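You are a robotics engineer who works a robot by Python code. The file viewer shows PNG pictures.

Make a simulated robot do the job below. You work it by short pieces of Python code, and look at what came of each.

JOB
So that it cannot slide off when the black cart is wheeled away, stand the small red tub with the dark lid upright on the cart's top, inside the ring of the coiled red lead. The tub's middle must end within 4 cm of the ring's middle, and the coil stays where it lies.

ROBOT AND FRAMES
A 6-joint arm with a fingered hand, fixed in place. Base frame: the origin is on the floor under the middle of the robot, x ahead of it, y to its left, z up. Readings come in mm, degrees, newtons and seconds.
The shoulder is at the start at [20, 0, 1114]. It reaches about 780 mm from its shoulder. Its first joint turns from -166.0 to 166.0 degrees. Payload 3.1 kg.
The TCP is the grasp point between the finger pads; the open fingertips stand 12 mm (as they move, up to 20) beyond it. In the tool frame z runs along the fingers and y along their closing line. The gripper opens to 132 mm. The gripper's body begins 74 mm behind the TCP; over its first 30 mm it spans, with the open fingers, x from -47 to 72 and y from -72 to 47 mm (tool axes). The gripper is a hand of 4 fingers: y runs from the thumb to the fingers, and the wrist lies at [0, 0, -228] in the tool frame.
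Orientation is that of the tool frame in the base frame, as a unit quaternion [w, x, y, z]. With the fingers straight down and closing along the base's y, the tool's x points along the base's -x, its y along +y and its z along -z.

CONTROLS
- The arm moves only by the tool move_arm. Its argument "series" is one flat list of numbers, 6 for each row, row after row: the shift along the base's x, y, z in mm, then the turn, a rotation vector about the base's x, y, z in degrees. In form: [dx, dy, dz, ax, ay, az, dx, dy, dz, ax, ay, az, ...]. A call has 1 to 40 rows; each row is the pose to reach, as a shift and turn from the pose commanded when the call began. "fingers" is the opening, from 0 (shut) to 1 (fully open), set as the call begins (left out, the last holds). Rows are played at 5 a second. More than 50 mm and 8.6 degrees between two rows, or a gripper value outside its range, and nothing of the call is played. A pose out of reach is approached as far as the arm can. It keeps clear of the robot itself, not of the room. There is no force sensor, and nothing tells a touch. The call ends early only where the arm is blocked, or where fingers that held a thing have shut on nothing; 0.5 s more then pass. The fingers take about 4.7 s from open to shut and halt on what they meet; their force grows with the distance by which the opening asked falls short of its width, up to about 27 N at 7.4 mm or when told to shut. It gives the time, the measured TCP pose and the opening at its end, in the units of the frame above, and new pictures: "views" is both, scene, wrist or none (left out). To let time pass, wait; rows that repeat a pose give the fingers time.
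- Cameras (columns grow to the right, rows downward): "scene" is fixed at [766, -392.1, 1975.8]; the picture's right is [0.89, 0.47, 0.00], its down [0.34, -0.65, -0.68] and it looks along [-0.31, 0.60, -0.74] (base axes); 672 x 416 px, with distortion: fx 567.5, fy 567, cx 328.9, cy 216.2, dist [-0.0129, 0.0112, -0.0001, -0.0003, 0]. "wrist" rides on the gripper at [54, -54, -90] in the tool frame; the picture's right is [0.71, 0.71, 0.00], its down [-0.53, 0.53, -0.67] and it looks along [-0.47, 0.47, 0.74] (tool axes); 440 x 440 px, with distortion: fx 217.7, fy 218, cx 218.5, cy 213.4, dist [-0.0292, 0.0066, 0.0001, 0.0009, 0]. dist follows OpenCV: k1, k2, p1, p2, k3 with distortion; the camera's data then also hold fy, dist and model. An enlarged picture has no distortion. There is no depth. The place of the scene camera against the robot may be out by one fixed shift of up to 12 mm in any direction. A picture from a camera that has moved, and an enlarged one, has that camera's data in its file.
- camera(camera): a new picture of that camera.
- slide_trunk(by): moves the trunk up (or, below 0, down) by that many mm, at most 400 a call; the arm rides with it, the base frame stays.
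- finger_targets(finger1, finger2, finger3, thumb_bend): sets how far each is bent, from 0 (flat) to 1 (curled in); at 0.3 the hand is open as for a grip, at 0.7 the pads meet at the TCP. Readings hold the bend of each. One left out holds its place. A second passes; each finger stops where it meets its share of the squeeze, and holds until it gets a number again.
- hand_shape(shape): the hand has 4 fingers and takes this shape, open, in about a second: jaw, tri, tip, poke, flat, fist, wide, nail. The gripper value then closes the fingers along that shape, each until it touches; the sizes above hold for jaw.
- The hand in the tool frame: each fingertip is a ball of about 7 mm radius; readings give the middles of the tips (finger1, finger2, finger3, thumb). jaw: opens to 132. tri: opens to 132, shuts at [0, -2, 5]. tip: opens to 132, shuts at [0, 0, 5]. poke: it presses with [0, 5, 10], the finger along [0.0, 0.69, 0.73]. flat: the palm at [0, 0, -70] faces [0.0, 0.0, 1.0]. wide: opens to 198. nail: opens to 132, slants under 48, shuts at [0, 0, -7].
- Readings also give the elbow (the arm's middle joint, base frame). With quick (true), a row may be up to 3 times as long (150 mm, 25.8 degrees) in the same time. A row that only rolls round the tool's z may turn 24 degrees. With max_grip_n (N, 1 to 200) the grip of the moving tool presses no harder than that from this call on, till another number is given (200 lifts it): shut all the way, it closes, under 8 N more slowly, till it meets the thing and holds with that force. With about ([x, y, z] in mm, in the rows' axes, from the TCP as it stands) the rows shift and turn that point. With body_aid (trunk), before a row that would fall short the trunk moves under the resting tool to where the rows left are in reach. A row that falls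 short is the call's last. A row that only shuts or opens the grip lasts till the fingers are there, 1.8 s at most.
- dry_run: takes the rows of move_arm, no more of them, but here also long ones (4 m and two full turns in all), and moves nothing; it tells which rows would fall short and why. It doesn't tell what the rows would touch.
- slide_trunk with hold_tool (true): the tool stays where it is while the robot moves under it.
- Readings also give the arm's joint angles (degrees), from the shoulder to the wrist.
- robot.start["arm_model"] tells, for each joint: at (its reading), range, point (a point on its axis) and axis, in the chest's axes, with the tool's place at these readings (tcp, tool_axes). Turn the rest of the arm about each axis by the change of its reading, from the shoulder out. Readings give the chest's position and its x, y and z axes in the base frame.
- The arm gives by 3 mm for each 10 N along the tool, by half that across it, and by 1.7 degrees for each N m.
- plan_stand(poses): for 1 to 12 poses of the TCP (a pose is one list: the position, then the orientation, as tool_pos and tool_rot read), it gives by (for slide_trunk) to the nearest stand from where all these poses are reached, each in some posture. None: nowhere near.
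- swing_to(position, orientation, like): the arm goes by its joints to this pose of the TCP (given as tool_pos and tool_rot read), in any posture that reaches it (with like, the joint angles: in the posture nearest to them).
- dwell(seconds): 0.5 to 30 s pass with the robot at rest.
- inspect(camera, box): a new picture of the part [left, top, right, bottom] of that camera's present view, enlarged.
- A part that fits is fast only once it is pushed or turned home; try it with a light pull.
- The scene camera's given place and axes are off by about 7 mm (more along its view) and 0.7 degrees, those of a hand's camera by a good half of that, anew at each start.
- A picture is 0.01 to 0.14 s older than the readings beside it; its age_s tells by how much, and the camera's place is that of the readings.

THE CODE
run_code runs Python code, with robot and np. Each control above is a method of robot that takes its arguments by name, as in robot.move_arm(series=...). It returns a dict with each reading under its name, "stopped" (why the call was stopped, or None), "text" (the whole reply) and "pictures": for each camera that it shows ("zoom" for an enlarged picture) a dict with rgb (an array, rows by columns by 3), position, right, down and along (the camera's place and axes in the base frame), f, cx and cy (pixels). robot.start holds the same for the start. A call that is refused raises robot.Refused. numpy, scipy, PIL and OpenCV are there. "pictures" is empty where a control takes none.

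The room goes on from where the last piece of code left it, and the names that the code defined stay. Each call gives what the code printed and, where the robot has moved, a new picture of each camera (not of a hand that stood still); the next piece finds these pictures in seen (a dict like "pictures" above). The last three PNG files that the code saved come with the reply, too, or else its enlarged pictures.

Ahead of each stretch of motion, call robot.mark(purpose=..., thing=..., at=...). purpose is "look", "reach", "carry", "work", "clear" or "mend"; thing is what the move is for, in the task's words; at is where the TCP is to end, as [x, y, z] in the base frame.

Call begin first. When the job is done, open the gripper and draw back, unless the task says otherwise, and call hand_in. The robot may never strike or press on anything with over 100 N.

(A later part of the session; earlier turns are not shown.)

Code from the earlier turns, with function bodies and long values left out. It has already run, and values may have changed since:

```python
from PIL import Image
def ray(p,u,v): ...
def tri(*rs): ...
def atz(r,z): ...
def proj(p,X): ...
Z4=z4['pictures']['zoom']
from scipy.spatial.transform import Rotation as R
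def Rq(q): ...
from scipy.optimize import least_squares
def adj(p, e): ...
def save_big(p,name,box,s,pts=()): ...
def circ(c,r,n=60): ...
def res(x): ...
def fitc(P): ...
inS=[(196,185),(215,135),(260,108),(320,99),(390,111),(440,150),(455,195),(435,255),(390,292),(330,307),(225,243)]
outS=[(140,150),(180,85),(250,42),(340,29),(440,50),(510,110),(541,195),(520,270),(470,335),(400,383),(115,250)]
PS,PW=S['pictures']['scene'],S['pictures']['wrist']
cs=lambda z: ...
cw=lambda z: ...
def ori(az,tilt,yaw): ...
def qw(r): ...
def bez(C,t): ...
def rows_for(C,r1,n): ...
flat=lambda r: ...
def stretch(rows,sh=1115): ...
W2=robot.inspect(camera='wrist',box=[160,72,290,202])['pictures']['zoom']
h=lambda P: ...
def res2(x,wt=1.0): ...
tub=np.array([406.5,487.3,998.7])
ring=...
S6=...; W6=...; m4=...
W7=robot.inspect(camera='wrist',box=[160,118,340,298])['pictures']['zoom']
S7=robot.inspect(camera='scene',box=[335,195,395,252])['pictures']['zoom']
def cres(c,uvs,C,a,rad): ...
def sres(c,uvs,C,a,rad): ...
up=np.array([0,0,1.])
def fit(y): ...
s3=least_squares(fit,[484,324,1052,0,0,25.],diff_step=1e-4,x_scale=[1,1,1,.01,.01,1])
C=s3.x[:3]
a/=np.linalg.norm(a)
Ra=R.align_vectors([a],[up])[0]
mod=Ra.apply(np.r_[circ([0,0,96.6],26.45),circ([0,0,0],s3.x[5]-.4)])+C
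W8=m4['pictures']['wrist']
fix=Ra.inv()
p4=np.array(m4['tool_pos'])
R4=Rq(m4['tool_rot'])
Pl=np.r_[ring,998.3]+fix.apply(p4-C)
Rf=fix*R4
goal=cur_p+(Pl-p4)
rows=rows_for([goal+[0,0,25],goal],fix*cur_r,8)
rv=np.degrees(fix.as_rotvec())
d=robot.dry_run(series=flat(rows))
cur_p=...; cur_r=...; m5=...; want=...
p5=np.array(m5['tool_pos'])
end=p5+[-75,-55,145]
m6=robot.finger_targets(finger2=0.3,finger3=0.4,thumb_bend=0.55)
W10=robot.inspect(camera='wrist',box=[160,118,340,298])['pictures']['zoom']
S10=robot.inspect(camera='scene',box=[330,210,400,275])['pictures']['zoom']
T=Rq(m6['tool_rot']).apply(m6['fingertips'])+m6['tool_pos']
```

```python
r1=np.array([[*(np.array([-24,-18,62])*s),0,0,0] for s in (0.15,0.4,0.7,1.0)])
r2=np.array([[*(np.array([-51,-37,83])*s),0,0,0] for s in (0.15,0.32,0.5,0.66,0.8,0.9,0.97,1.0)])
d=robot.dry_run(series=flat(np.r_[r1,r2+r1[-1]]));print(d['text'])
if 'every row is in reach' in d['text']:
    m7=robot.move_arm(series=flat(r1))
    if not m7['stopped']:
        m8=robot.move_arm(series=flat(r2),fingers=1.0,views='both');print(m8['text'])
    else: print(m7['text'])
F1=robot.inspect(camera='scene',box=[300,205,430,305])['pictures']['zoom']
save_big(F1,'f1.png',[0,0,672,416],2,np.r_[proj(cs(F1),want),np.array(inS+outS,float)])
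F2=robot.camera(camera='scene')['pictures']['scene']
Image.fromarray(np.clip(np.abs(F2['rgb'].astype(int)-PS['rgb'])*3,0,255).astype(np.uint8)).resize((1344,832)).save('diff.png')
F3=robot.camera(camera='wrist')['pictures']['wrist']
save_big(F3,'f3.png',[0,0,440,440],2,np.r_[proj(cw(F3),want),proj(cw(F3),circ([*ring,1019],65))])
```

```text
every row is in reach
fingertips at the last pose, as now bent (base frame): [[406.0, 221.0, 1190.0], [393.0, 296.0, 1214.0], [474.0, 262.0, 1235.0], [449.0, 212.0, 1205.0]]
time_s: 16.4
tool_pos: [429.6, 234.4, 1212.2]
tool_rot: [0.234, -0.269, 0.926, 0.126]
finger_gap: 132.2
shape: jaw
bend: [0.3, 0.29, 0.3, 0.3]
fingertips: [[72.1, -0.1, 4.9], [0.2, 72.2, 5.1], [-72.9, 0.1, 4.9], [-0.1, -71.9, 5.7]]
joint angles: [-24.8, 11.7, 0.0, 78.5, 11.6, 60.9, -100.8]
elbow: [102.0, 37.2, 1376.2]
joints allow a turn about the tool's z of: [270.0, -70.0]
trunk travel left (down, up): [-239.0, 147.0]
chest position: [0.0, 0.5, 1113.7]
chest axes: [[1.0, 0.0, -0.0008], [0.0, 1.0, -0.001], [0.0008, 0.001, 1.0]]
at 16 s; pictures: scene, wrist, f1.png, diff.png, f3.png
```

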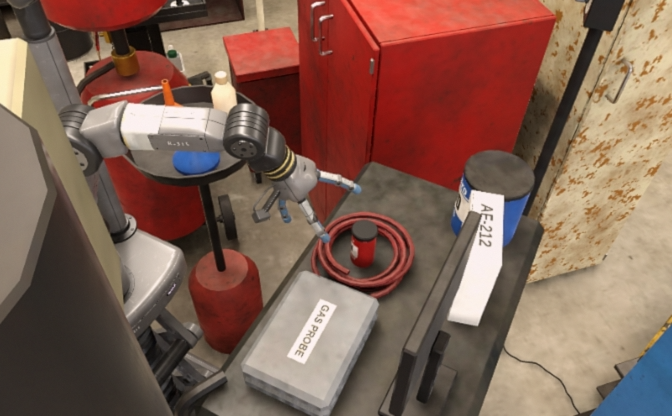

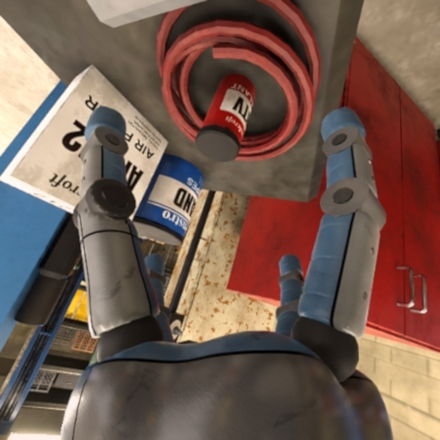

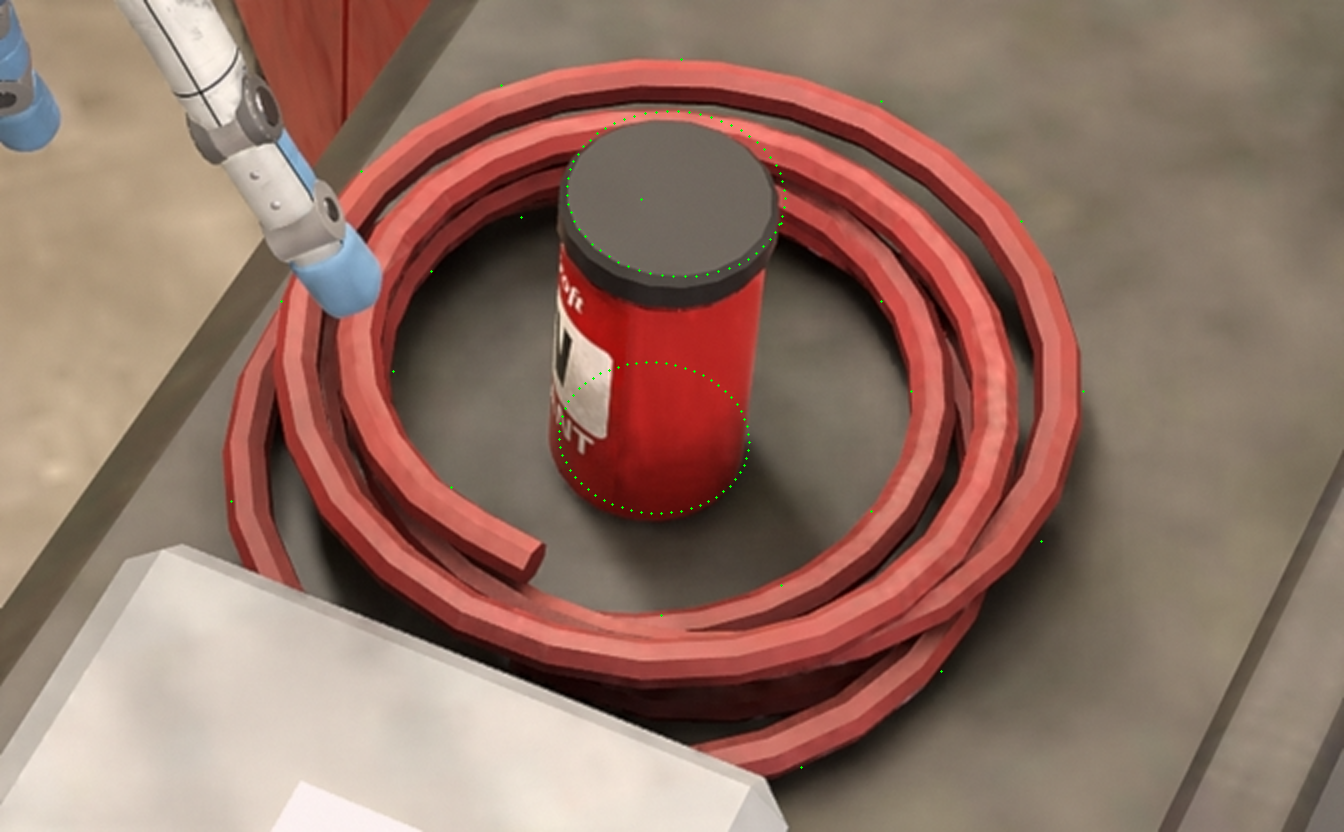

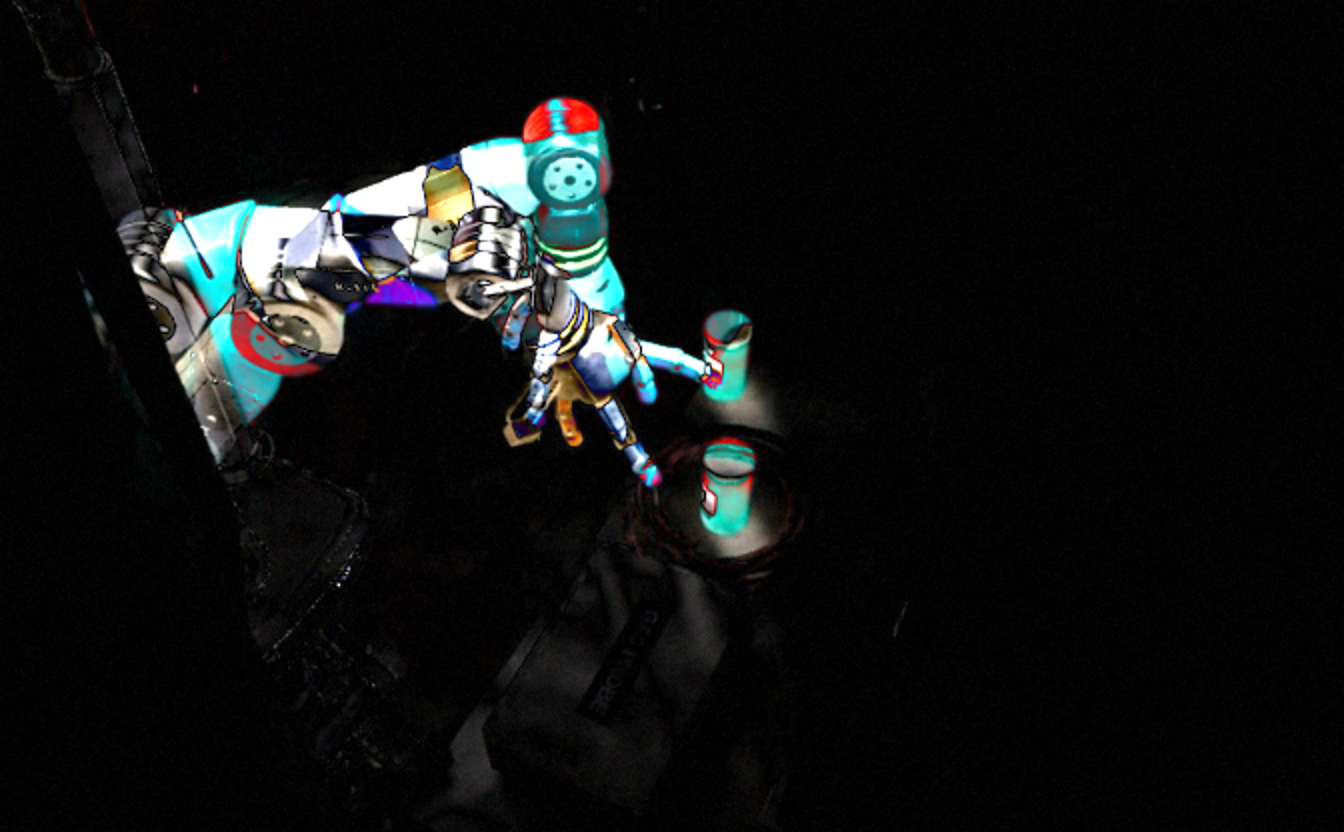

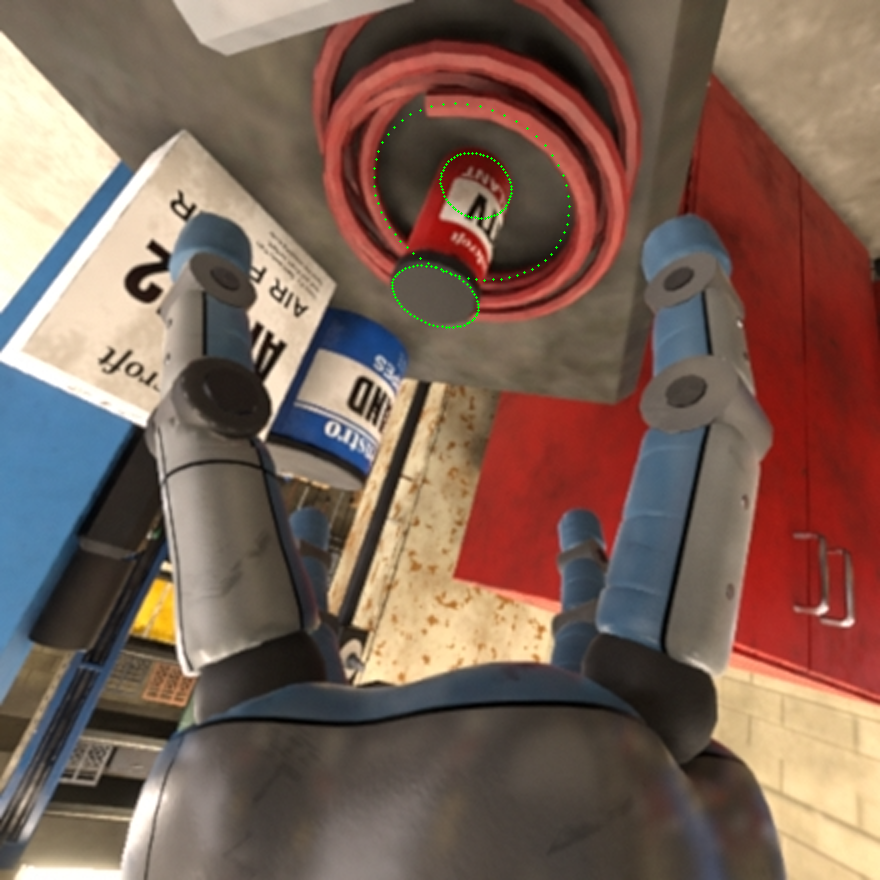

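Request:
hand_in()

```text
Handed in.
```

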